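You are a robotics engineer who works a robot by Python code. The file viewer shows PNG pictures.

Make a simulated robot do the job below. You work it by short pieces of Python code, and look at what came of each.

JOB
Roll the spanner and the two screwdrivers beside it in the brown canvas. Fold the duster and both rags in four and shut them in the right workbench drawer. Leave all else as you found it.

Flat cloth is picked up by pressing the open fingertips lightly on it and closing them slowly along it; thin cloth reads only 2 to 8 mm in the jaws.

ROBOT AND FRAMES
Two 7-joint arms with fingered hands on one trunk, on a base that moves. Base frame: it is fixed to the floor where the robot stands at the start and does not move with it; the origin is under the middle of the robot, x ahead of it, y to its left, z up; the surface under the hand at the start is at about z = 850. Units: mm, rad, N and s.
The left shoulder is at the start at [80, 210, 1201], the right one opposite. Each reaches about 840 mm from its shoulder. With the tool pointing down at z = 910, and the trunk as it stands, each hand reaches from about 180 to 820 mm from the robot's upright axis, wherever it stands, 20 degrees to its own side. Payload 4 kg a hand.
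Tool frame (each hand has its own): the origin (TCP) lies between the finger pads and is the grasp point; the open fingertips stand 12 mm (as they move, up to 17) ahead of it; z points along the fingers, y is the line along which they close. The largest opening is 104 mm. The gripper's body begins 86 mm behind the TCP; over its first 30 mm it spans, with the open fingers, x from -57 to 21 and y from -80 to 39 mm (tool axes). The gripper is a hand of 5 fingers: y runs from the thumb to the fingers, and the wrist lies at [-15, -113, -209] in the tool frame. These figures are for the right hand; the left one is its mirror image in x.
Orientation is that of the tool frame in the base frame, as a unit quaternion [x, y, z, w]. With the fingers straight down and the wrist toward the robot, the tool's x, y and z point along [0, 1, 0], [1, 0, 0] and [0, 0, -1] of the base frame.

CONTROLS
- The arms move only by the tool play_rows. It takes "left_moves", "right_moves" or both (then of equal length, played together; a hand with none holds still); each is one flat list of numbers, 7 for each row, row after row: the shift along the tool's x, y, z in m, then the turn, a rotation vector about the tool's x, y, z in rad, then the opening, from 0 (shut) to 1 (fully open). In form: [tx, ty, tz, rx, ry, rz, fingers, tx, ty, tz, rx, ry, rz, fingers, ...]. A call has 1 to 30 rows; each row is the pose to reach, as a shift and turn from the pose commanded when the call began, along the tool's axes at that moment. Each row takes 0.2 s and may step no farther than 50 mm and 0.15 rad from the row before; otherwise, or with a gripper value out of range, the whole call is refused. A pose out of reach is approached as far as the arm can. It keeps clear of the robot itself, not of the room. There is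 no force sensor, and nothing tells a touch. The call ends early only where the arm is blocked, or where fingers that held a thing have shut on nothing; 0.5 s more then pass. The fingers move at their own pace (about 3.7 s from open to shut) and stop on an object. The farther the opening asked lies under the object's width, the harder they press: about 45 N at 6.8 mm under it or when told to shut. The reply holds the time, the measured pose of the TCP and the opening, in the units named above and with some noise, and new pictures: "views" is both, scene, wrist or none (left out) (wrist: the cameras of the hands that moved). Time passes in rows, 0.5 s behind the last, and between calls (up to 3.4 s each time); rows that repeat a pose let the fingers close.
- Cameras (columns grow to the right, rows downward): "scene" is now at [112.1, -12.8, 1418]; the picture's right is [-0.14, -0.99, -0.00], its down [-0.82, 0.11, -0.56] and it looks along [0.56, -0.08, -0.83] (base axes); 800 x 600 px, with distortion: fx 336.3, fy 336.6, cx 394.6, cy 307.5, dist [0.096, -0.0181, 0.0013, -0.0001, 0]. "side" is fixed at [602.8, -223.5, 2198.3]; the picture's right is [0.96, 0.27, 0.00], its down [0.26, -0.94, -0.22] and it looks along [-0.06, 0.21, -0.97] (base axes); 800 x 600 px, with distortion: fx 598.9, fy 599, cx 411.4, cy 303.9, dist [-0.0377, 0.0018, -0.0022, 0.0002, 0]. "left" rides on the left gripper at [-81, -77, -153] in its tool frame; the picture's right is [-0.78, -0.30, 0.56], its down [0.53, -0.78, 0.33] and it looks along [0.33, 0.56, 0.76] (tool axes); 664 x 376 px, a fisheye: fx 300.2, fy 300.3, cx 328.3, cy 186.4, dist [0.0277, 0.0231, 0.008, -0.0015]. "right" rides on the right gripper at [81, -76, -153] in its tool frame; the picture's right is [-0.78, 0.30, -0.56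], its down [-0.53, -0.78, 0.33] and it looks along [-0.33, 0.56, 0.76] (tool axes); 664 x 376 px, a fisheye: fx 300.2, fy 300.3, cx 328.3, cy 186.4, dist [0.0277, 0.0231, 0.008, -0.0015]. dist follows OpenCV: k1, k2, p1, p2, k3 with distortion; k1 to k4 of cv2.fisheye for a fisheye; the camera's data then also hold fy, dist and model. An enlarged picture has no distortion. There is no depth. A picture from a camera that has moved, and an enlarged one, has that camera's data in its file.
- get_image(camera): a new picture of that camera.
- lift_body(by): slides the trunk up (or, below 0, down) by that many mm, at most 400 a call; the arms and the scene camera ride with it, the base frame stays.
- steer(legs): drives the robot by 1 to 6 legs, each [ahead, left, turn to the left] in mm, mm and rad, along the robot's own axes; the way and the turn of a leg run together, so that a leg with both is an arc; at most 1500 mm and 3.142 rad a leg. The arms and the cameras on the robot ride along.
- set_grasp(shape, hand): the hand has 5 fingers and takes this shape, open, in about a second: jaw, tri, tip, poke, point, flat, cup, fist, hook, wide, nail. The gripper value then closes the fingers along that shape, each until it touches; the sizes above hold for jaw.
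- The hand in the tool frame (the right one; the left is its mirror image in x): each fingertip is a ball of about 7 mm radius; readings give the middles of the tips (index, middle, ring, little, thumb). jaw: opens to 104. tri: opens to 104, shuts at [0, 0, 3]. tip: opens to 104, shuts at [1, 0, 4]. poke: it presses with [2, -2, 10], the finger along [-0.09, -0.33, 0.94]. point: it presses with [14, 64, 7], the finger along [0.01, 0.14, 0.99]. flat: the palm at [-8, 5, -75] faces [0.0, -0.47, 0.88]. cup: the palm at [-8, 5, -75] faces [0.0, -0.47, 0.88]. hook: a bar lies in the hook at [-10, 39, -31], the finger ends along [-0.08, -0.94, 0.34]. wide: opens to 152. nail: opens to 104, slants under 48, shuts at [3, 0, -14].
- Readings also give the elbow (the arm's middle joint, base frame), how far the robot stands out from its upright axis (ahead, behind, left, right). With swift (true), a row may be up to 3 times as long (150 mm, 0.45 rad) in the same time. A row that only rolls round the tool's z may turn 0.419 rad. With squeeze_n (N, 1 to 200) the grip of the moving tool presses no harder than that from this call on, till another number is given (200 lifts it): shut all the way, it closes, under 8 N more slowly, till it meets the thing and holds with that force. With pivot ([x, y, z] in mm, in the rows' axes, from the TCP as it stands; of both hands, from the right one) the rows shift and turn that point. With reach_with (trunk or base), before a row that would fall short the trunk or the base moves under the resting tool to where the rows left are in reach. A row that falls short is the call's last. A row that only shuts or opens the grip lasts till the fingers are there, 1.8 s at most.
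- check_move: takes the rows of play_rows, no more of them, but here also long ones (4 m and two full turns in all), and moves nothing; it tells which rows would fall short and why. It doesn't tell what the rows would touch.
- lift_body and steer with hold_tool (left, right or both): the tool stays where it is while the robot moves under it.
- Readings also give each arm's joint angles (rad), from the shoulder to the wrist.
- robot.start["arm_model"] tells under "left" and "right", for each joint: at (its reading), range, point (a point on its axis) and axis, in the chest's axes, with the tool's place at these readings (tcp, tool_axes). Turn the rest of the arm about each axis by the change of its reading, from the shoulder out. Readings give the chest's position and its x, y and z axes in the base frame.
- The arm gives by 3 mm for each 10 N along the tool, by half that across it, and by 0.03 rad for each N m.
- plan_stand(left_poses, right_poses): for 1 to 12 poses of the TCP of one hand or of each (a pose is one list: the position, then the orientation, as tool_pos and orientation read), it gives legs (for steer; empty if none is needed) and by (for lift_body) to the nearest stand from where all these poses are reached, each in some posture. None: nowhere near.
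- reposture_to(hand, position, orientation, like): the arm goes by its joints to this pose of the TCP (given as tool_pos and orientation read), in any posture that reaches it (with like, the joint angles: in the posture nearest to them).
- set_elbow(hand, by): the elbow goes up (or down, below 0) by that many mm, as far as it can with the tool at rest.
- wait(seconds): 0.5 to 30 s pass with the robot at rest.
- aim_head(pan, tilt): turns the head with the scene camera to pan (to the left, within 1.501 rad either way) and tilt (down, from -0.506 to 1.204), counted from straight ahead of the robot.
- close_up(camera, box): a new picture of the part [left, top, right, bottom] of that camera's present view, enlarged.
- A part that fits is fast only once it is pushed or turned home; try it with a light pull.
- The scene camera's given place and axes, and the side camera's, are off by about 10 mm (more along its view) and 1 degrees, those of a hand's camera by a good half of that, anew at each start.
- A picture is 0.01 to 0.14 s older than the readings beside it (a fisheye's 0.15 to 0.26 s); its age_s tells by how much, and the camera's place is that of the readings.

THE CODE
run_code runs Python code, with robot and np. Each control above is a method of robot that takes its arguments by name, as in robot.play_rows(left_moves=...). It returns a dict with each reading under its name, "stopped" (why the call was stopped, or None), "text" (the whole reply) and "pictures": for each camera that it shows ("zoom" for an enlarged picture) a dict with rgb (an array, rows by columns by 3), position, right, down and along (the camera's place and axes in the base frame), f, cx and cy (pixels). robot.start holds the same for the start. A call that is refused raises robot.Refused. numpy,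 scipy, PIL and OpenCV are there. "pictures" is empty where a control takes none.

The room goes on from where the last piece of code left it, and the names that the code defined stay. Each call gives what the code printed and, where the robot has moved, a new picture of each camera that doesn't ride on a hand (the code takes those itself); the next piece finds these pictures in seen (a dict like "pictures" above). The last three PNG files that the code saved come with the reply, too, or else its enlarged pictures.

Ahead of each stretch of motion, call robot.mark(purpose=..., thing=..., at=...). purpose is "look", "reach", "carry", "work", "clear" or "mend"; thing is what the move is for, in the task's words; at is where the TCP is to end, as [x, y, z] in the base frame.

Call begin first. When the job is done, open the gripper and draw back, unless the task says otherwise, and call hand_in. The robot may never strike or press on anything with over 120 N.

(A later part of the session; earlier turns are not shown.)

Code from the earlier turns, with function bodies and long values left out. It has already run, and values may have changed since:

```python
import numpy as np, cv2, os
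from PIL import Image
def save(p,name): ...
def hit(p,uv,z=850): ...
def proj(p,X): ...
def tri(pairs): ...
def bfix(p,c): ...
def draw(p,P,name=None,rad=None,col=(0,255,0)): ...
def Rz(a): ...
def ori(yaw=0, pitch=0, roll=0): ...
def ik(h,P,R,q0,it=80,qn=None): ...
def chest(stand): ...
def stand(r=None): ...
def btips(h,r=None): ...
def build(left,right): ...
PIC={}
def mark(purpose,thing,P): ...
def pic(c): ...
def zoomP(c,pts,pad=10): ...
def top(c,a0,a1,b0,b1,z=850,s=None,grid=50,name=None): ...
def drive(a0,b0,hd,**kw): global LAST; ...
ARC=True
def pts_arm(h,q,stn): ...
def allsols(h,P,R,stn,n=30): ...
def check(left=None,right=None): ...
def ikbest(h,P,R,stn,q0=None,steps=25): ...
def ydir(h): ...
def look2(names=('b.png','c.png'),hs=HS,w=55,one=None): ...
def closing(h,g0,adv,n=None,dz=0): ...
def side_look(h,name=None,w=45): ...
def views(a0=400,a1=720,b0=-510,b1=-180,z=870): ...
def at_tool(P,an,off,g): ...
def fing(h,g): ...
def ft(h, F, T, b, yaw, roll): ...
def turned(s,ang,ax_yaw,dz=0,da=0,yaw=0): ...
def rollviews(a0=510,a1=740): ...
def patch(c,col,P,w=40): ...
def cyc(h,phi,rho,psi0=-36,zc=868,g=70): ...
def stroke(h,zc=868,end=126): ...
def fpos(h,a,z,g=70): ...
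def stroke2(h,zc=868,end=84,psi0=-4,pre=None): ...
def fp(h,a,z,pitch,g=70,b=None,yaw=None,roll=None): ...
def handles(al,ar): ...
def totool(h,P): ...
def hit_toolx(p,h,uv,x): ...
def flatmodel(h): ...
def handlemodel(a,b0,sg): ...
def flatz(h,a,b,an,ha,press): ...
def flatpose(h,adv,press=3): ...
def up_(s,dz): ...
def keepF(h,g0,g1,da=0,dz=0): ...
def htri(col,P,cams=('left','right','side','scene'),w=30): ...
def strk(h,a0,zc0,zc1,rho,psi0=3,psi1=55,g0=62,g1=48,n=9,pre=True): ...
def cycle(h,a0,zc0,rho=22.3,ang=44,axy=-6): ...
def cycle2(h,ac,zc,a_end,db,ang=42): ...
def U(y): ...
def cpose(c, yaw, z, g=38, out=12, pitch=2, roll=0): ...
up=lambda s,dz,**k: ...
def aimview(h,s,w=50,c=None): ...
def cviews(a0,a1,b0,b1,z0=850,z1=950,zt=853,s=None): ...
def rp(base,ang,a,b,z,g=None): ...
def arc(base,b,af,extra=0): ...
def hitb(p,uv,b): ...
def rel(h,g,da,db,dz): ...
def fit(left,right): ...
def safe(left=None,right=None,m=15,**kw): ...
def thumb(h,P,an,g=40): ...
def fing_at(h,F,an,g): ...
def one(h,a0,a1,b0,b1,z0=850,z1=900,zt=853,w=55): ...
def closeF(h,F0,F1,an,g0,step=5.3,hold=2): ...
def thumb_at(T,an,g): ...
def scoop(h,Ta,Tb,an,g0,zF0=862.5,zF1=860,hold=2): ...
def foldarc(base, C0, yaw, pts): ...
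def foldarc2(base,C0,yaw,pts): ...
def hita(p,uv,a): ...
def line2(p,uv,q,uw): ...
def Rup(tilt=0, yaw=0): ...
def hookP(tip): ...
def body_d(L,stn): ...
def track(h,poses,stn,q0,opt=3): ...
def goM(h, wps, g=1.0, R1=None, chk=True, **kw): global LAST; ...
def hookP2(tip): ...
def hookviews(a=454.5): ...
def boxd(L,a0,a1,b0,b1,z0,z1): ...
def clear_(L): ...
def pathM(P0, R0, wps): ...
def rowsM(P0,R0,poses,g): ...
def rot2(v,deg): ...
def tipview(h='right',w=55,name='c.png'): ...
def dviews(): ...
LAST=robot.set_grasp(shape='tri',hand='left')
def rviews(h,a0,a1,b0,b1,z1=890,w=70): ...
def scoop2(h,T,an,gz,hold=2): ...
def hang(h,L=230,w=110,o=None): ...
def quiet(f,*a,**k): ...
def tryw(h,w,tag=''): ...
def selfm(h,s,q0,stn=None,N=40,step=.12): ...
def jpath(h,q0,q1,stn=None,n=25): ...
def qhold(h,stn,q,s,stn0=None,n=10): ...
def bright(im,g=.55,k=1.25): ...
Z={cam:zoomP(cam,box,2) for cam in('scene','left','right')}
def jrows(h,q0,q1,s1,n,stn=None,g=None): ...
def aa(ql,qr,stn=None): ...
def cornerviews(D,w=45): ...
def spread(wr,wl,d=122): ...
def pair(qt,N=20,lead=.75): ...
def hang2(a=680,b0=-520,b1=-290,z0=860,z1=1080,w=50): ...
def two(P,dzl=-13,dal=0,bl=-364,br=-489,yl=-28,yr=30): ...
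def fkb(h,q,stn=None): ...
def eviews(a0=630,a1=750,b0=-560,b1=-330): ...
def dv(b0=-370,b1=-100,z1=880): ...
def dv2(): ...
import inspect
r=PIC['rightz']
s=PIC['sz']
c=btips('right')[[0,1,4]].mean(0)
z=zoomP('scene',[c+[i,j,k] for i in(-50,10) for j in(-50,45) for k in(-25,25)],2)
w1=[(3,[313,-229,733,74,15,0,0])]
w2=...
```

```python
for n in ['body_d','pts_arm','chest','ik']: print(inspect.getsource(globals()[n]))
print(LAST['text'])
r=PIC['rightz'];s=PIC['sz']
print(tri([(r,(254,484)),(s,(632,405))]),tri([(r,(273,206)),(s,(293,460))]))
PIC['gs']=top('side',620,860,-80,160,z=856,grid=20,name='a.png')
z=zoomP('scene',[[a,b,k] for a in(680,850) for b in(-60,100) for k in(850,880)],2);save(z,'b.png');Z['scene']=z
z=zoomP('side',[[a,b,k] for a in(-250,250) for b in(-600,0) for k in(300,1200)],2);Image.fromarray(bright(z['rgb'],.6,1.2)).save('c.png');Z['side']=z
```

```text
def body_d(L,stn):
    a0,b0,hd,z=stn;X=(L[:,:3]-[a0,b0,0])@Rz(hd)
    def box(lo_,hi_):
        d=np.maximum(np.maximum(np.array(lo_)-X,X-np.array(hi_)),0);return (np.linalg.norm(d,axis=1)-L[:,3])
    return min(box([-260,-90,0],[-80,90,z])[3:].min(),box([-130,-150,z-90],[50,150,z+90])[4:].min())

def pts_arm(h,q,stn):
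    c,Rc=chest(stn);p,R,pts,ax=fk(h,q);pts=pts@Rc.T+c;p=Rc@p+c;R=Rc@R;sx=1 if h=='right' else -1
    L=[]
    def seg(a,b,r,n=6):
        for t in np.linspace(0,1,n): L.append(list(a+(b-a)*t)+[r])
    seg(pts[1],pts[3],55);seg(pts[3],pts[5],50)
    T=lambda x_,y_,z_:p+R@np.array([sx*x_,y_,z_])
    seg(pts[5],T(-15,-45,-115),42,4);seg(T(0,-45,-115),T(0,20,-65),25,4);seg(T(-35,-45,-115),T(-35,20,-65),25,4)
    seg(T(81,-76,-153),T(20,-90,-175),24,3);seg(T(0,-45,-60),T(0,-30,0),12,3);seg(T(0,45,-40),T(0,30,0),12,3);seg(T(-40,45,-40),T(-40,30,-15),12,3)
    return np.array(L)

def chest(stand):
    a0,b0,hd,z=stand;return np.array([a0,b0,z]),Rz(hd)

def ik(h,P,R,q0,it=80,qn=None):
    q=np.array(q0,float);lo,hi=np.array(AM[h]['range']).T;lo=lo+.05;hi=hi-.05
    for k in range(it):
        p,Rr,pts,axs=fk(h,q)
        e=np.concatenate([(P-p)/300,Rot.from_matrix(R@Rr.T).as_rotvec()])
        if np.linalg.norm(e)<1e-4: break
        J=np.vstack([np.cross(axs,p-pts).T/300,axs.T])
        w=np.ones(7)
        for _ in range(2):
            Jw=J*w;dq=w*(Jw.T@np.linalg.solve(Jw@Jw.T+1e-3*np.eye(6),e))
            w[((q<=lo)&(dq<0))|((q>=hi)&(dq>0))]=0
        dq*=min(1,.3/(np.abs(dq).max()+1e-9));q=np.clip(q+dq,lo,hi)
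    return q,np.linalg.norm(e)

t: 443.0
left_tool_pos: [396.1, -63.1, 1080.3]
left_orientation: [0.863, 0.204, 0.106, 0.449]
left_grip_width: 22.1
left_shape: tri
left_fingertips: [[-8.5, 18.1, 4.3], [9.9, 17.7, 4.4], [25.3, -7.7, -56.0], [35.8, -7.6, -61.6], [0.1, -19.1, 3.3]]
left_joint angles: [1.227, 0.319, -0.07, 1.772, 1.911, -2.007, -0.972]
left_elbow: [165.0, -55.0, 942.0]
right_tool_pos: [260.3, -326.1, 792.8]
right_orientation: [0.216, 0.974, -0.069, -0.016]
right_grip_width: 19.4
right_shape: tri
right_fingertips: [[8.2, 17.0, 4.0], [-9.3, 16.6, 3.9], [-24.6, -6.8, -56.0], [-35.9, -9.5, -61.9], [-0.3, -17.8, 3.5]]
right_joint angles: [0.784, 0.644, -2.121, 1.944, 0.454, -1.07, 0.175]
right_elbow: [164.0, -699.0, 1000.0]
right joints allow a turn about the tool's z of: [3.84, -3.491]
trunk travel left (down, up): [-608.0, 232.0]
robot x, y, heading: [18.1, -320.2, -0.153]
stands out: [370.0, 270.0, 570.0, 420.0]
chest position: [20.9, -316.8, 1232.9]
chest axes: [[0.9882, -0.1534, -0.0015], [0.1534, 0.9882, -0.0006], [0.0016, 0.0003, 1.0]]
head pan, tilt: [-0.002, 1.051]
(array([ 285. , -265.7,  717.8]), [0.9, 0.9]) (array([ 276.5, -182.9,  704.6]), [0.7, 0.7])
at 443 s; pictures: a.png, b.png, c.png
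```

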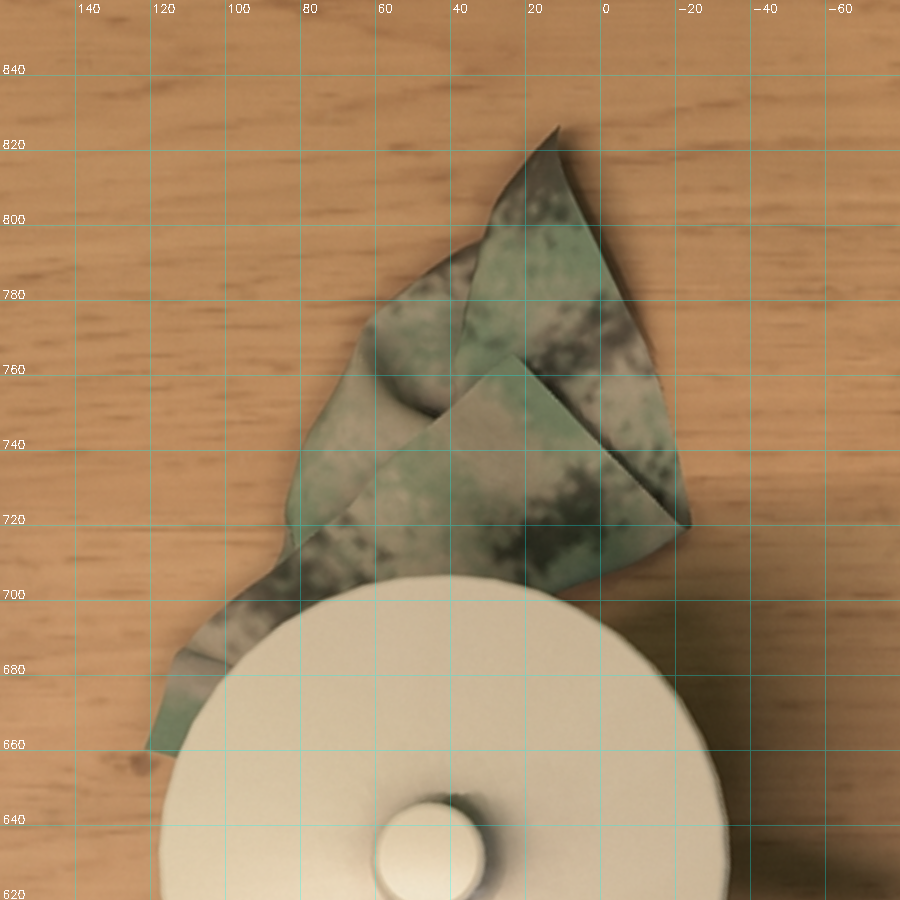

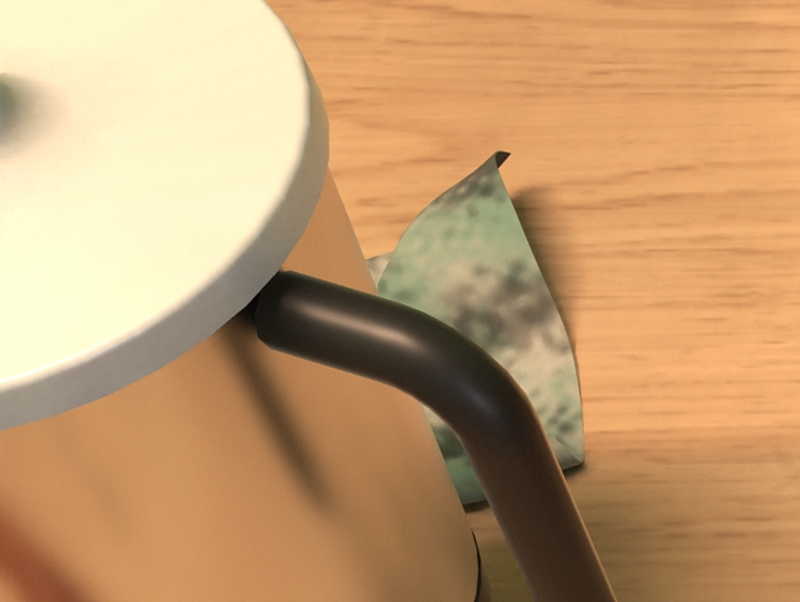

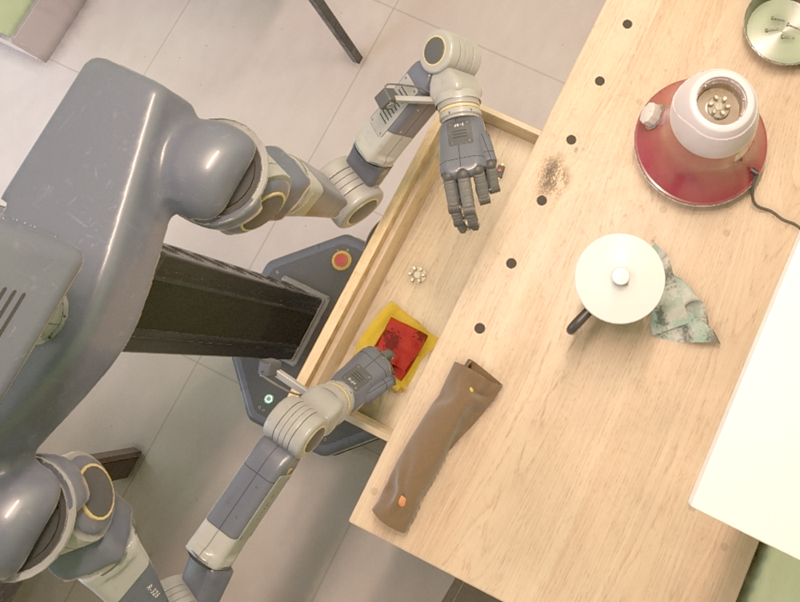

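```python
qR_=np.array(LAST['right_joint angles'])
res=[]
for an in [(60,20,0),(70,20,0),(80,20,0),(90,20,0)]:
    s=thumb_at([803,16,857.5],an,35)
    for stn in [(a0,b0,hd,z) for a0 in (160,) for b0 in(-300,-220,-140,-60) for hd in(0,15,25) for z in(1233,1160)]:
        c,Rc=chest(stn)
        best=None
        for q0 in (qR_,np.array([0.3,.8,-1.4,.8,0.3,-.6,.3]),np.array([0.5,.5,-.8,.8,-0.5,-.6,.3])):
            mm,bd,Q=track('right',[(s[:3],ori(*an))]*4,stn,q0,opt=4)
            if mm>0:
                cl=clear_(pts_arm('right',Q[-1],stn))
                if best is None or mm>best[0]: best=(mm,cl,Q[-1])
        if best: print(an,stn,round(best[0],2),{k:int(v) for k,v in best[1].items() if v<70},best[2].round(2),pts_arm('right',best[2],stn)[5,:3].round())
```

```text
(60, 20, 0) (160, -300, 15, 1160) 0.25 {'jar': -12, 'bench': 61} [-0.32  1.22 -0.64  0.29  1.1  -0.54 -0.6 ] [ 527. -340. 1043.]
(60, 20, 0) (160, -300, 25, 1233) 0.45 {'jar': -12, 'bench': 61} [-0.05  1.02 -0.76  0.49  1.09 -0.45 -0.53] [ 544. -353. 1063.]
(60, 20, 0) (160, -300, 25, 1160) 0.66 {'jar': -12, 'bench': 61, 'roll': 53} [ 0.    1.05 -0.71  0.7   0.86 -0.64 -0.31] [ 553. -362.  998.]
(60, 20, 0) (160, -220, 15, 1233) 0.52 {'jar': -12, 'bench': 61} [-0.01  1.07 -1.19  0.56  1.54 -0.41 -0.64] [ 545. -349. 1085.]
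(60, 20, 0) (160, -220, 15, 1160) 0.72 {'jar': -12, 'bench': 61} [ 0.07  1.15 -1.18  0.75  1.29 -0.54 -0.34] [ 559. -368. 1032.]
(60, 20, 0) (160, -220, 25, 1233) 0.81 {'jar': -12, 'bench': 61} [ 0.24  0.85 -0.84  0.85  1.   -0.57 -0.49] [ 535. -348. 1027.]
(60, 20, 0) (160, -220, 25, 1160) 0.97 {'jar': -12, 'bench': 61} [ 0.38  1.07 -1.21  1.01  1.1  -0.59 -0.16] [ 580. -381. 1012.]
(60, 20, 0) (160, -140, 0, 1233) 0.29 {'jar': -12, 'bench': 61} [-0.3   1.08 -0.72  0.33  1.5  -0.59 -1.07] [ 488. -284. 1080.]
(60, 20, 0) (160, -140, 0, 1160) 0.54 {'jar': -12, 'bench': 61, 'roll': 66} [-0.22  1.11 -0.74  0.58  1.25 -0.71 -0.74] [ 497. -305. 1014.]
(60, 20, 0) (160, -140, 15, 1233) 0.8 {'jar': -12, 'bench': 61} [ 0.29  1.   -1.27  0.84  1.47 -0.47 -0.61] [ 538. -347. 1068.]
(60, 20, 0) (160, -140, 15, 1160) 0.96 {'jar': -12, 'bench': 61, 'roll': 64} [ 0.33  1.07 -1.19  1.    1.27 -0.63 -0.38] [ 547. -358. 1011.]
(60, 20, 0) (160, -140, 25, 1233) 1.02 {'jar': -12, 'bench': 61} [ 0.63  0.99 -1.44  1.06  1.36 -0.44 -0.42] [ 559. -364. 1067.]
(60, 20, 0) (160, -140, 25, 1160) 1.14 {'jar': -12, 'bench': 37, 'roll': -4} [ 0.49  0.8  -0.79  1.2   0.94 -0.87 -0.45] [ 524. -321.  943.]
(60, 20, 0) (160, -60, 0, 1233) 0.58 {'jar': -12, 'bench': 61} [ 0.01  1.03 -1.09  0.61  1.69 -0.61 -1.01] [ 490. -290. 1071.]
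(60, 20, 0) (160, -60, 0, 1160) 0.76 {'jar': -12, 'bench': 61} [ 0.1   1.14 -1.18  0.8   1.6  -0.67 -0.73] [ 504. -315. 1029.]
(60, 20, 0) (160, -60, 15, 1233) 0.96 {'jar': -12, 'bench': 61, 'roll': 66} [ 0.44  0.79 -0.91  1.    1.24 -0.73 -0.8 ] [ 488. -292. 1014.]
(60, 20, 0) (160, -60, 15, 1160) 1.11 {'jar': -12, 'bench': 46, 'roll': 4} [ 0.44  0.85 -0.82  1.15  1.11 -0.89 -0.61] [ 499. -293.  952.]
(60, 20, 0) (160, -60, 25, 1233) 1.13 {'jar': -12, 'bench': 61, 'roll': 45} [ 0.74  0.68 -0.92  1.18  1.15 -0.8  -0.77] [ 485. -285.  993.]
(60, 20, 0) (160, -60, 25, 1160) 1.04 {'jar': -12, 'bench': 25, 'roll': -16} [ 0.72  0.74 -0.82  1.32  1.05 -0.97 -0.6 ] [ 500. -283.  931.]
(70, 20, 0) (160, -300, 25, 1233) 0.28 {'jar': 8, 'bench': 61} [-0.08  1.09 -0.68  0.31  1.46 -0.57 -1.05] [ 549. -339. 1080.]
(70, 20, 0) (160, -300, 25, 1160) 0.53 {'jar': 8, 'bench': 61} [ 0.07  1.19 -1.11  0.57  1.54 -0.59 -0.67] [ 583. -375. 1042.]
(70, 20, 0) (160, -220, 15, 1233) 0.34 {'jar': 8, 'bench': 61} [-0.09  1.1  -0.97  0.37  1.76 -0.61 -1.13] [ 541. -328. 1087.]
(70, 20, 0) (160, -220, 15, 1160) 0.57 {'jar': 8, 'bench': 61, 'roll': 63} [-0.04  1.09 -0.73  0.61  1.29 -0.76 -0.82] [ 541. -336. 1010.]
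(70, 20, 0) (160, -220, 25, 1233) 0.69 {'jar': 8, 'bench': 61} [ 0.23  0.92 -0.83  0.72  1.34 -0.66 -0.88] [ 547. -343. 1041.]
(70, 20, 0) (160, -220, 25, 1160) 0.86 {'jar': 8, 'bench': 61, 'roll': 35} [ 0.26  0.97 -0.77  0.89  1.16 -0.81 -0.66] [ 556. -347.  979.]
(70, 20, 0) (160, -140, 0, 1160) 0.32 {'jar': 8, 'bench': 61} [-0.23  1.24 -1.    0.36  1.8  -0.78 -1.11] [ 514. -301. 1053.]
(70, 20, 0) (160, -140, 15, 1233) 0.66 {'jar': 8, 'bench': 61} [ 0.24  1.03 -1.19  0.7   1.78 -0.63 -1.05] [ 543. -334. 1073.]
(70, 20, 0) (160, -140, 15, 1160) 0.84 {'jar': 8, 'bench': 61, 'roll': 36} [ 0.2   0.98 -0.79  0.87  1.29 -0.87 -0.81] [ 532. -321.  983.]
(70, 20, 0) (160, -140, 25, 1233) 0.91 {'jar': 8, 'bench': 61} [ 0.49  0.82 -0.9   0.94  1.34 -0.77 -0.92] [ 529. -322. 1020.]
(70, 20, 0) (160, -140, 25, 1160) 1.06 {'jar': 8, 'bench': 53, 'roll': 12} [ 0.49  0.88 -0.82  1.09  1.2  -0.92 -0.72] [ 539. -323.  958.]
(70, 20, 0) (160, -60, 0, 1233) 0.36 {'jar': 8, 'bench': 61} [-0.07  1.09 -1.    0.39  1.88 -0.81 -1.35] [ 500. -266. 1086.]
(70, 20, 0) (160, -60, 0, 1160) 0.59 {'jar': 8, 'bench': 61, 'roll': 62} [-0.03  1.09 -0.76  0.62  1.48 -0.93 -1.07] [ 498. -275. 1010.]
(70, 20, 0) (160, -60, 15, 1233) 0.82 {'jar': 8, 'bench': 61} [ 0.5   1.02 -1.33  0.86  1.88 -0.68 -1.11] [ 531. -319. 1073.]
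(70, 20, 0) (160, -60, 15, 1160) 0.98 {'jar': 8, 'bench': 61, 'roll': 21} [ 0.42  0.92 -0.83  1.02  1.34 -0.98 -0.88] [ 514. -293.  968.]
(70, 20, 0) (160, -60, 25, 1233) 1.02 {'jar': 8, 'bench': 61, 'roll': 62} [ 0.72  0.76 -0.94  1.06  1.39 -0.9  -1.02] [ 505. -288. 1009.]
(70, 20, 0) (160, -60, 25, 1160) 0.99 {'jar': 8, 'bench': 61} [ 0.87  1.08 -1.36  1.2   1.68 -0.75 -0.8 ] [ 548. -345. 1016.]
(80, 20, 0) (160, -300, 25, 1160) 0.31 {'jar': 30, 'bench': 61} [-0.04  1.2  -0.66  0.35  1.45 -0.82 -1.09] [ 567. -340. 1037.]
(80, 20, 0) (160, -220, 15, 1160) 0.35 {'jar': 30, 'bench': 61} [-0.05  1.23 -1.01  0.38  1.83 -0.83 -1.17] [ 560. -331. 1051.]
(80, 20, 0) (160, -220, 25, 1233) 0.51 {'jar': 30, 'bench': 61} [ 0.18  0.99 -0.8   0.54  1.57 -0.81 -1.21] [ 559. -328. 1059.]
(80, 20, 0) (160, -220, 25, 1160) 0.71 {'jar': 30, 'bench': 61} [ 0.32  1.15 -1.15  0.74  1.74 -0.78 -0.96] [ 589. -363. 1030.]
(80, 20, 0) (160, -140, 15, 1233) 0.46 {'jar': 30, 'bench': 61} [ 0.15  1.07 -1.09  0.49  1.93 -0.84 -1.35] [ 549. -310. 1083.]
(80, 20, 0) (160, -140, 15, 1160) 0.66 {'jar': 30, 'bench': 61, 'roll': 56} [ 0.16  1.06 -0.78  0.7   1.5  -0.99 -1.08] [ 544. -311. 1002.]
(80, 20, 0) (160, -140, 25, 1233) 0.75 {'jar': 30, 'bench': 61} [ 0.44  0.9  -0.89  0.79  1.55 -0.9  -1.19] [ 546. -314. 1037.]
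(80, 20, 0) (160, -140, 25, 1160) 0.92 {'jar': 30, 'bench': 61} [ 0.59  1.14 -1.3   0.95  1.84 -0.81 -0.99] [ 582. -357. 1030.]
(80, 20, 0) (160, -60, 0, 1160) 0.32 {'jar': 30, 'bench': 61} [-0.11  1.2  -0.73  0.36  1.64 -1.09 -1.35] [ 512. -253. 1039.]
(80, 20, 0) (160, -60, 15, 1233) 0.65 {'jar': 30, 'bench': 61} [ 0.4   1.03 -1.18  0.68  1.93 -0.91 -1.35] [ 538. -295. 1073.]
(80, 20, 0) (160, -60, 15, 1160) 0.82 {'jar': 30, 'bench': 61, 'roll': 41} [ 0.39  1.   -0.84  0.86  1.53 -1.09 -1.11] [ 531. -287.  988.]
(80, 20, 0) (160, -60, 25, 1233) 0.88 {'jar': 30, 'bench': 61} [ 0.67  0.85 -0.94  0.91  1.58 -1.02 -1.24] [ 526. -283. 1027.]
(80, 20, 0) (160, -60, 25, 1160) 0.99 {'jar': 30, 'bench': 61} [ 0.81  1.1  -1.3   1.06  1.85 -0.92 -1.07] [ 558. -330. 1019.]
(90, 20, 0) (160, -220, 25, 1233) 0.22 {'jar': 53, 'bench': 61} [ 0.08  1.12 -0.74  0.25  1.73 -0.99 -1.51] [ 570. -298. 1089.]
(90, 20, 0) (160, -220, 25, 1160) 0.49 {'jar': 53, 'bench': 61} [ 0.23  1.2  -1.08  0.53  1.9  -0.97 -1.25] [ 592. -338. 1043.]
(90, 20, 0) (160, -140, 15, 1233) 0.09 {'jar': 53, 'bench': 61} [-0.03  1.17 -0.74  0.12  1.78 -1.1  -1.64] [ 552. -258. 1103.]
(90, 20, 0) (160, -140, 15, 1160) 0.42 {'jar': 53, 'bench': 61} [ 0.09  1.16 -0.76  0.46  1.65 -1.14 -1.35] [ 557. -290. 1029.]
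(90, 20, 0) (160, -140, 25, 1233) 0.55 {'jar': 53, 'bench': 61} [ 0.37  0.99 -0.86  0.59  1.7  -1.06 -1.42] [ 563. -295. 1058.]
(90, 20, 0) (160, -140, 25, 1160) 0.74 {'jar': 53, 'bench': 61, 'roll': 57} [ 0.42  1.04 -0.83  0.78  1.59 -1.14 -1.2 ] [ 571. -308.  997.]
(90, 20, 0) (160, -60, 15, 1233) 0.4 {'jar': 53, 'bench': 61} [ 0.25  1.05 -0.86  0.44  1.77 -1.17 -1.56] [ 544. -253. 1074.]
(90, 20, 0) (160, -60, 15, 1160) 0.62 {'jar': 53, 'bench': 61, 'roll': 65} [ 0.32  1.09 -0.84  0.66  1.68 -1.23 -1.34] [ 548. -271. 1011.]
(90, 20, 0) (160, -60, 25, 1233) 0.7 {'jar': 53, 'bench': 61} [ 0.6   0.94 -0.94  0.73  1.71 -1.16 -1.45] [ 548. -271. 1048.]
(90, 20, 0) (160, -60, 25, 1160) 0.87 {'jar': 53, 'bench': 61} [ 0.72  1.13 -1.24  0.9   1.96 -1.1  -1.28] [ 571. -310. 1027.]
at 443 s; pictures: none, as the robot has not moved
```

```python
zs=Z['side'];st=stand()
for zz in (150,250):
    print(zz,(hit(zs,[(235,357),(262,272),(275,250),(348,235),(367,240),(248,420),(342,455),(372,440),(325,297),(292,360)],zz)[:,:2]-st[:2]).round().tolist())
p=pic('scene')
for zz in (150,250):
    print(zz,(hit(p,[(303,590),(306,520),(318,504),(482,590),(472,515),(428,467)],zz)[:,:2]-st[:2]).round().tolist())
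Image.fromarray(bright(np.vstack([pic('left')['rgb'],pic('right')['rgb']]),.55,1.2)).save('c.png')
z=bfix(robot.close_up(camera='scene',box=[0,360,200,520])['pictures']['zoom'],'scene');Image.fromarray(bright(z['rgb'],.6,1.2)).save('a.png');Z['u1']=z
z=bfix(robot.close_up(camera='scene',box=[280,400,540,600])['pictures']['zoom'],'scene');Image.fromarray(bright(z['rgb'],.6,1.2)).save('b.png');Z['u2']=z
import os;print([k for k in PIC]);print(list(robot.start['pictures'].keys()))
```

```text
150 [[-235.0, -146.0], [-280.0, 70.0], [-278.0, 134.0], [-124.0, 249.0], [-73.0, 258.0], [-128.0, -265.0], [123.0, -240.0], [173.0, -177.0], [-101.0, 82.0], [-100.0, -92.0]]
250 [[-196.0, -130.0], [-239.0, 75.0], [-237.0, 136.0], [-90.0, 245.0], [-42.0, 254.0], [-95.0, -244.0], [144.0, -219.0], [192.0, -160.0], [-69.0, 87.0], [-68.0, -79.0]]
150 [[-72.0, 257.0], [90.0, 269.0], [130.0, 236.0], [-86.0, -257.0], [88.0, -257.0], [223.0, -128.0]]
250 [[-57.0, 237.0], [92.0, 248.0], [129.0, 218.0], [-70.0, -237.0], [90.0, -237.0], [215.0, -118.0]]
['scene', 'right', 'left', 'side', 'leftz', 'rightz', 'sz', 'scenez', 'sidez', 'gs']
['scene', 'right', 'left', 'side']
at 443 s; pictures: c.png, a.png, b.png
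```

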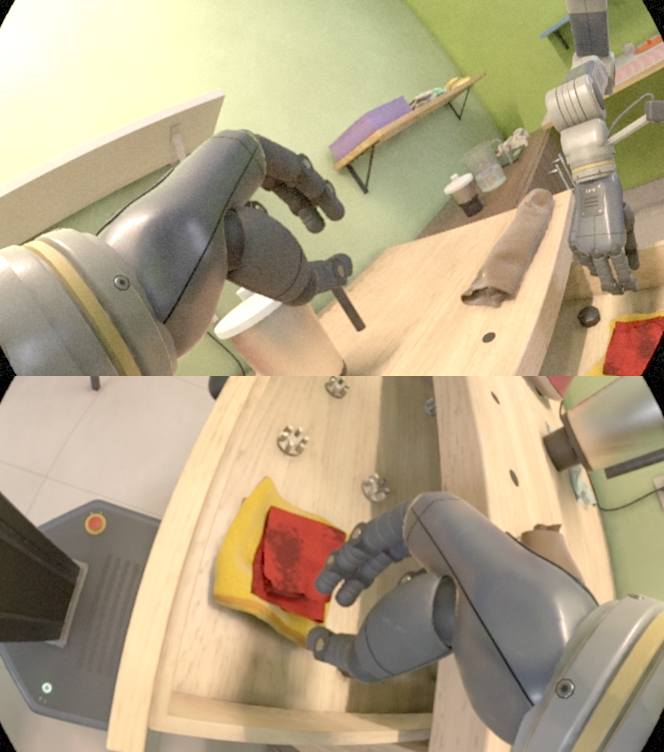

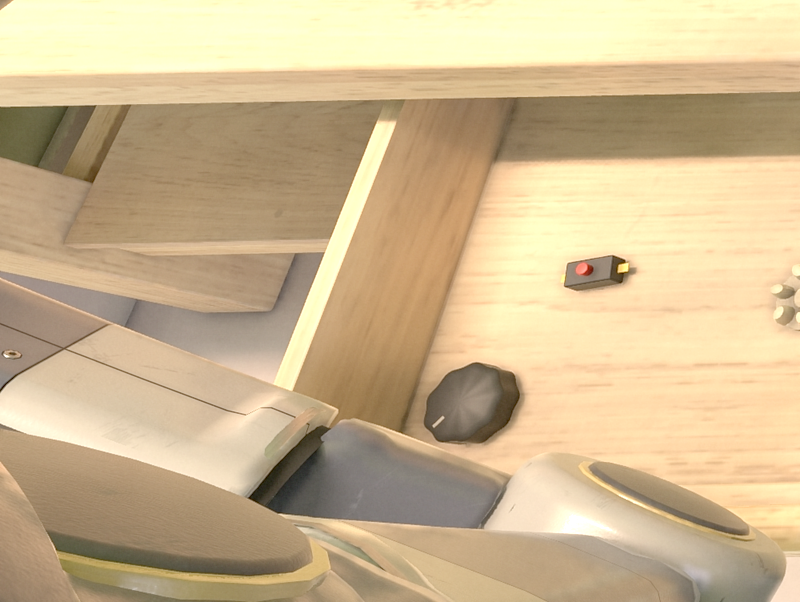

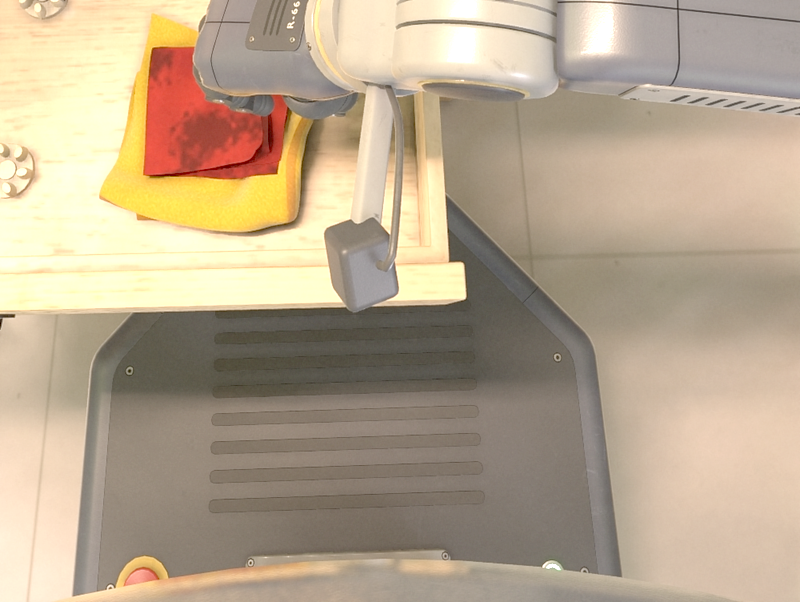

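```python
def carry(s,st0,st1):
    s=np.array(s,float).copy();d=st1[2]-st0[2]
    s[:3]=Rz(d)@(s[:3]-[st0[0],st0[1],0])+[st1[0],st1[1],st1[3]-st0[3]];s[3]+=d;return s
st0=stand();SG=(155,-195,25,st0[3])
pre=[760,-110,935,75,20,0,36];p0=carry(pre,SG,st0);print(p0.round())
w=[(3,[318,-290,880,72,-2,0,26]),(5,[440,-380,950,62,10,0,32]),(6,list(p0))]
tryw('right',w)
l,r=fit(None,w);C,n=build(l,r);q=np.array(LAST['right_joint angles']);c,Rc=chest(st0)
for s in C['right']: q,e=ik('right',Rc.T@(s[:3]-c),Rc.T@ori(*s[3:6]),q)
for t in np.linspace(0,1,6):
    stn=tuple(np.array(st0)*(1-t)+np.array(SG)*t)
    print(np.round(stn),{k:int(v) for k,v in clear_(pts_arm('right',q,stn)).items() if v<120},{k:int(v) for k,v in clear_(pts_arm('left',np.array(LAST['left_joint angles']),stn)).items() if v<120})
print(ARC)
```

```text
[ 654. -487.  935.   50.   20.    0.   36.]
 True 31 right err 0.0 margin 0.31 {'bench': 31, 'roll': 53, 'dfront': 66, 'dside': 52} q [ 0.99  1.01 -1.39  1.35  1.66 -0.81 -0.84] elb [ 271. -740. 1072.] 
[  70. -310.    0. 1233.] {} {'dfront': 97}
[  87. -287.    5. 1233.] {} {'dfront': 98}
[ 104. -264.   10. 1233.] {} {'dfront': 100}
[ 121. -241.   15. 1233.] {} {'dfront': 103}
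[ 138. -218.   20. 1233.] {} {'dfront': 106}
[ 155. -195.   25. 1233.] {'jar': 95} {'dfront': 110}
True
at 443 s; pictures: scene, side
```

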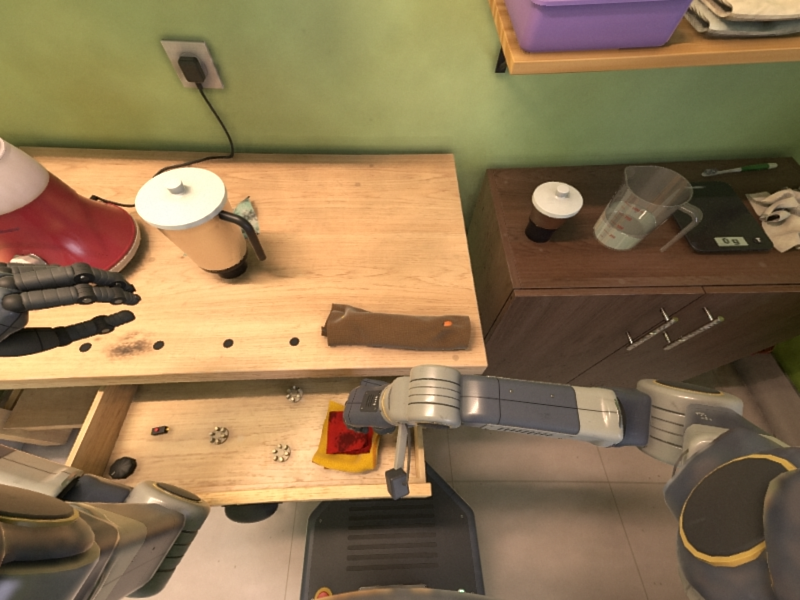

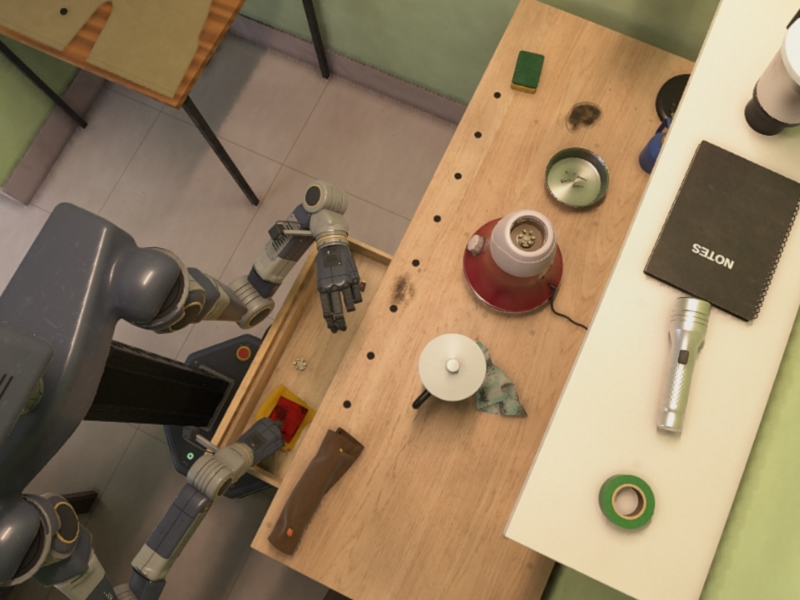

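```python
mark('reach','green rag',pre)
safe(right=w,m=15)
drive(*SG[:3])
def gv(w=45):
    top('side',720,860,-60,100,z=858,grid=20,name='a.png');PIC['gs']=zoomP('side',[[a,b,858] for a in(720,860) for b in(-60,100)],4)
    z=zoomP('scene',[[a,b,k] for a in(740,850) for b in(-60,70) for k in(850,890)],2);save(z,'b.png');Z['scene']=z
    z=zoomP('right',[[a,b,k] for a in(750,845) for b in(-25,60) for k in(850,885)],4);Z['right']=z;Image.fromarray(bright(z['rgb'],.8,1.05)).save('c.png')
gv()
```

```text
left err 0 margin 0.0 {'dfront': 97} q [ 1.23  0.32 -0.07  1.77  1.91 -2.01 -0.97] elb [171. -27. 942.]
right err 0.0 margin 0.31 {'bench': 31, 'roll': 53, 'dfront': 66, 'dside': 52} q [ 0.99  1.01 -1.39  1.35  1.66 -0.81 -0.84] elb [ 271. -740. 1072.]
arm-arm 199
15 rows in reach
["right joints allow a turn about the tool's z of: [3.491, -2.269]"]
t 446.3 stopped None stand [  70.2 -310.5    0.1 1232.6]
  left cmd [ 400.9   -1.  1080.2  -54.4   55.    -0.2   22. ] meas [ 400.9   -1.9 1080.4  -54.4   54.9   -0.1   22.1] elb [172. -29. 942.] q [ 1.23  0.32 -0.07  1.77  1.91 -2.01 -0.97]
  right cmd [ 654.2 -487.2  935.    50.1   20.     0.    36. ] meas [ 654.1 -488.5  935.4   50.3   20.2    0.    35.9] elb [ 268. -739. 1065.] q [ 0.99  0.99 -1.36  1.37  1.63 -0.83 -0.83]
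t 448.5 stopped None stand [ 154.5 -193.    25.3 1232.6]
  left cmd [ 322.8  227.1 1080.   -29.3   55.    -0.1   22. ] meas [ 322.8  227.1 1080.   -29.3   55.    -0.1   22.1] elb [126. 105. 942.] q [ 1.23  0.32 -0.07  1.77  1.91 -2.01 -0.97]
  right cmd [ 758.4 -105.5  934.9   75.3   20.1   -0.    36. ] meas [ 758.4 -105.5  934.9   75.3   20.1   -0.    35.9] elb [ 516. -497. 1065.] q [ 0.99  0.99 -1.37  1.37  1.63 -0.83 -0.83]
065.0]
trunk travel left (down, up): [-608.0, 232.0]
robot x, y, heading: [122.7, -211.8, 0.286]
stands out: [630.0, 270.0, 570.0, 500.0]
chest position: [122.8, -214.5, 1232.6]
chest axes: [[0.9596, 0.2814, -0.0024], [-0.2814, 0.9596, -0.0005], [0.0021, 0.0012, 1.0]]
head pan, tilt: [-0.002, 1.051]
at 448 s; pictures: scene, side, a.png, b.png, c.png
```

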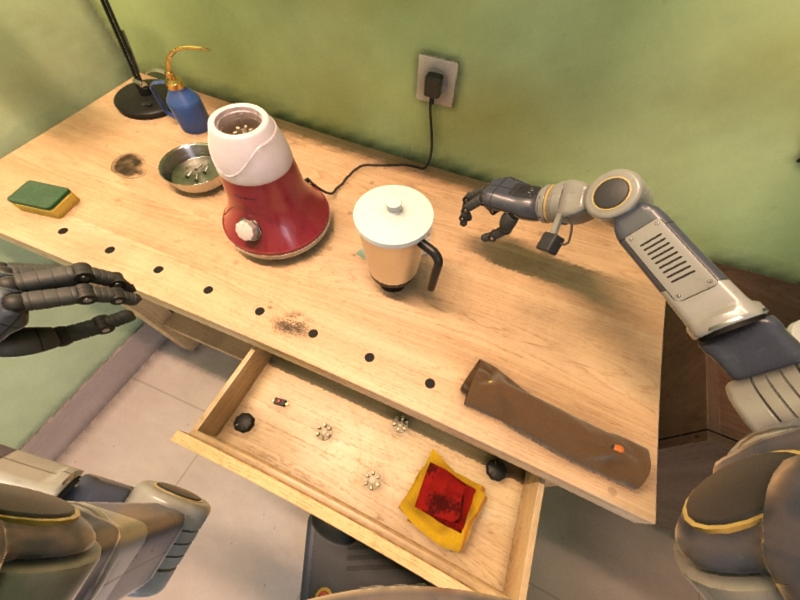

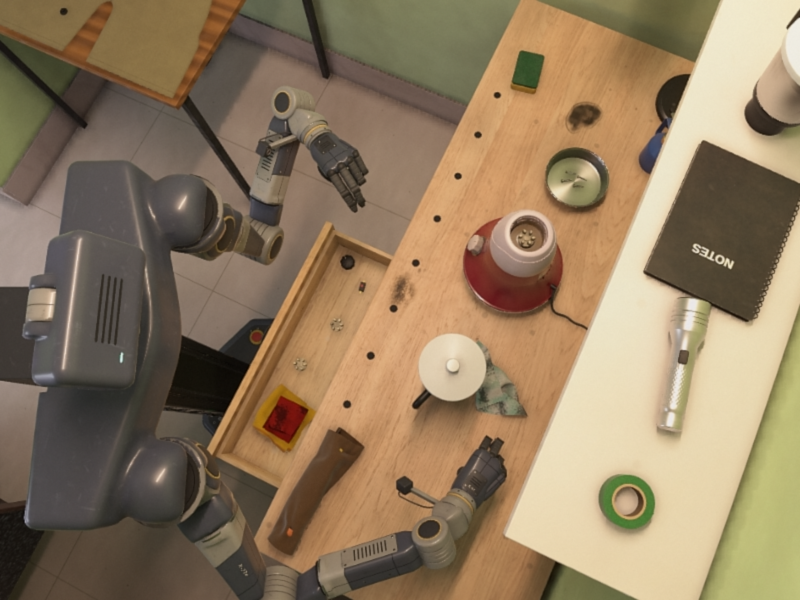

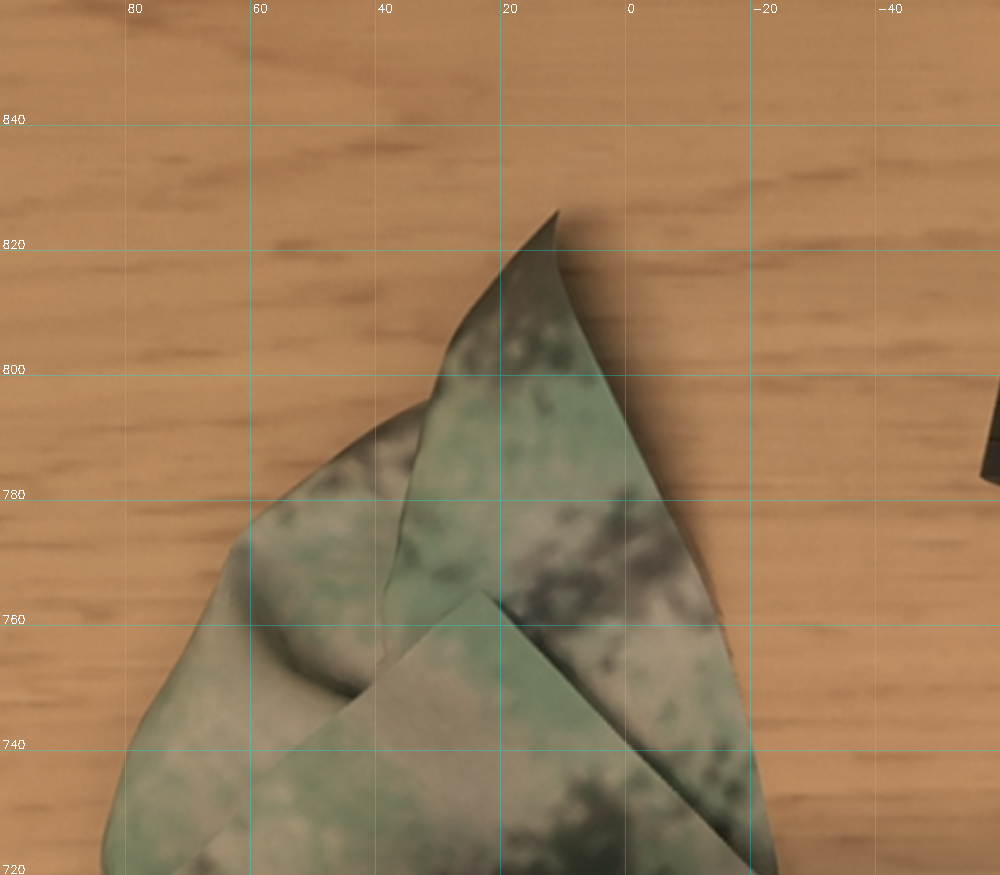

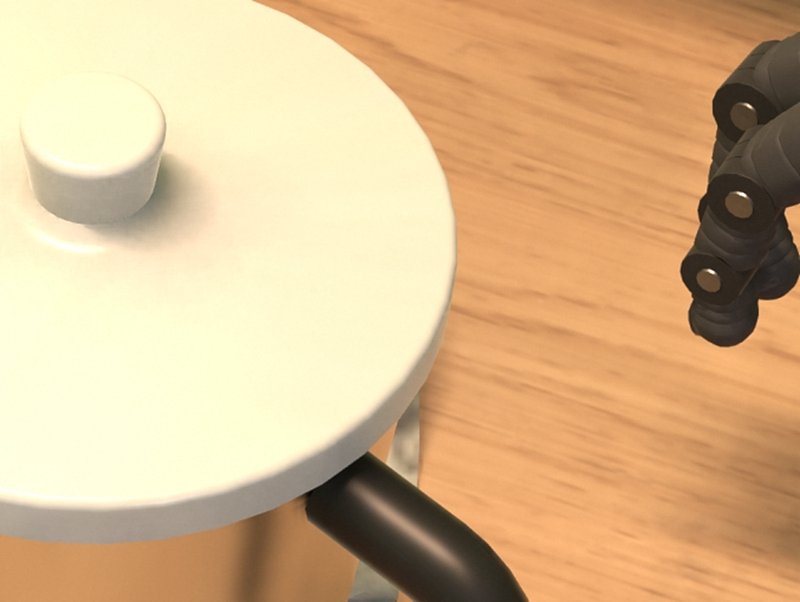

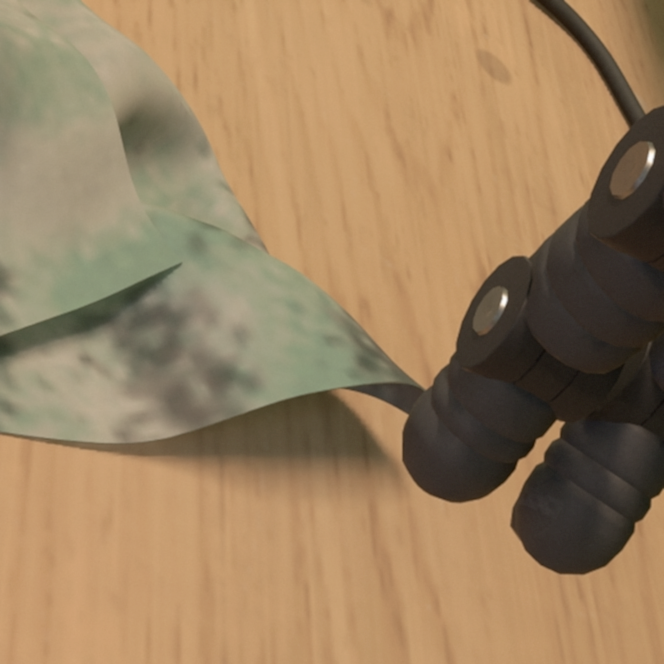

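```python
def edge3(pr,uvs,side_ab,z0=858):
    o=np.array(PIC['gs']['position']);E=np.array(side_ab,float);out=[]
    Ef=np.vstack([np.linspace(E[i],E[i+1],20) for i in range(len(E)-1)])
    for uv in uvs:
        best=None
        for z in np.arange(848,895,.25):
            X=hit(pr,[uv],z)[0];Y=o+(X-o)*(z0-o[2])/(X[2]-o[2]);d=np.linalg.norm(Ef-Y[:2],axis=1).min()
            if best is None or d<best[0]: best=(d,X)
        out.append(best[1]);print(uv,best[1],round(best[0],1))
    return np.array(out)
se=[(860-y/6.25,100-x/6.25) for x,y in [(558,210),(556,262),(570,310),(601,378),(630,435),(662,500),(695,565),(718,625),(750,750),(778,875)]]
E=edge3(Z['right'],[(415,388),(380,383),(340,388),(290,398),(240,414),(190,432),(130,443),(60,441),(2,432)],se)
uA=proj(PIC['gs'],[[860-591/6.25,100-484/6.25,858]])[0];print('A',tri([(Z['right'],(181,263)),(PIC['gs'],uA)]))
sl=[(860-y/6.25,100-x/6.25) for x,y in [(558,210),(500,272),(452,342),(432,400),(410,475),(398,555),(384,600)]]
edge3(Z['right'],[(380,350),(340,310),(300,275),(265,252),(220,230),(160,208)],sl)
p=pic('right');Image.fromarray(bright(p['rgb'],.8,1.05)).save('c.png')
z=zoomP('right',[[a,b,k] for a in(560,760) for b in(-90,130) for k in(850,1000)],4);Z['rj']=z
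draw(z,[[630+r*np.cos(t),17+r*np.sin(t),zz] for r,zz in((45,850),(55,945),(66,1040)) for t in np.linspace(0,6.28,24)],'b.png')
```

```text
(415, 388) [812.6   8.7 871.2] 0.1
(380, 383) [803.4   5.1 871.8] 0.1
(340, 388) [795.1   1.1 870. ] 0.1
(290, 398) [786.   -3.3 866.8] 0.1
(240, 414) [778.6  -6.7 861.5] 0.1
(190, 432) [771.5 -10.3 856.2] 0.1
(130, 443) [762.2 -13.8 851.8] 0.1
(60, 441) [750.3 -16.7 849. ] 0.1
(2, 432) [739.8 -19.5 849. ] 0.1
A (array([764.7,  22. , 864.2]), [0.1, 0.1])
(380, 350) [810.3  22.7 865. ] 0.1
(340, 310) [800.5  28.2 865.5] 0.1
(300, 275) [790.2  31.2 866.8] 0.3
(265, 252) [782.2  33.3 866.5] 0.2
(220, 230) [772.7  35.1 865.2] 0.3
(160, 208) [762.1  39.  860.8] 1.8
at 448 s; pictures: c.png, b.png
```

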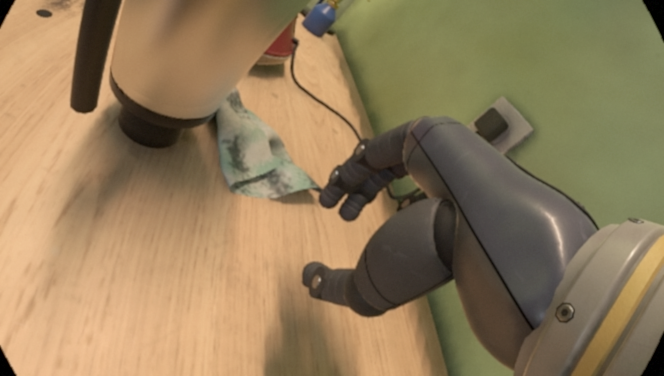

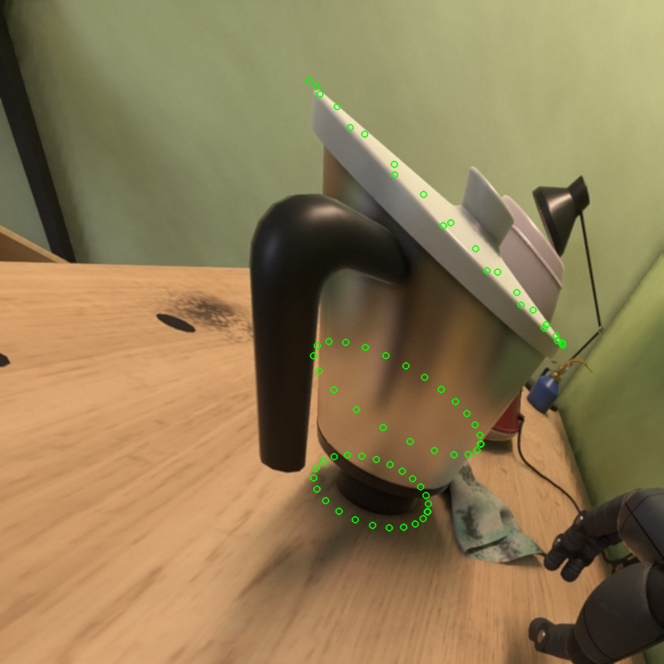

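```python
an=(80,20,0)
s1=thumb_at([796,-18,888],an,44);s2=thumb_at([798,-11,860.5],an,44)
w=[(4,s1),(3,s2)]
mark('reach','green rag',s2)
safe(right=w,m=15)
print(btips('right').round(1))
def gv():
    top('side',740,860,-40,100,z=862,grid=20,name='a.png')
    T=btips('right');c=T[[0,1,4]].mean(0)
    z=zoomP('right',[c+[i,j,k] for i in(-45,45) for j in(-45,45) for k in(-20,15)],4);Z['right']=z;Image.fromarray(bright(z['rgb'],.7,1.1)).save('c.png')
gv()
```

```text
left err 0 margin 0.0 {'dfront': 110} q [ 1.23  0.32 -0.07  1.77  1.91 -2.01 -0.97] elb [126. 106. 941.]
right err 0.0 margin 0.69 {'jar': 45, 'bench': 65} q [ 0.43  1.02 -1.17  0.73  1.83 -0.77 -1.18] elb [ 566. -363. 1070.]
arm-arm 309
7 rows in reach
["right joints allow a turn about the tool's z of: [0.349, -0.524]"]
t 450.3 stopped None stand [ 154.6 -192.9   25.3 1232.6]
  left cmd [ 322.8  227.1 1080.   -29.3   55.    -0.1   22. ] meas [ 322.3  226.8 1080.2  -29.3   55.    -0.1   22.1] elb [126. 104. 942.] q [ 1.23  0.32 -0.07  1.77  1.91 -2.01 -0.97]
  right cmd [802.7  15.4 873.   80.   20.    0.   44. ] meas [801.9  16.  873.   80.   20.1   0.2  43.2] elb [ 564. -366. 1068.] q [ 0.43  1.01 -1.16  0.75  1.81 -0.77 -1.16]
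[[797.8  46.1 878.9]
 [816.   43.  879.7]
 [821.8 -13.5 923.2]
 [832.2 -20.  927.8]
 [797.2  -9.7 860.9]]
at 450 s; pictures: scene, side, a.png, c.png
```

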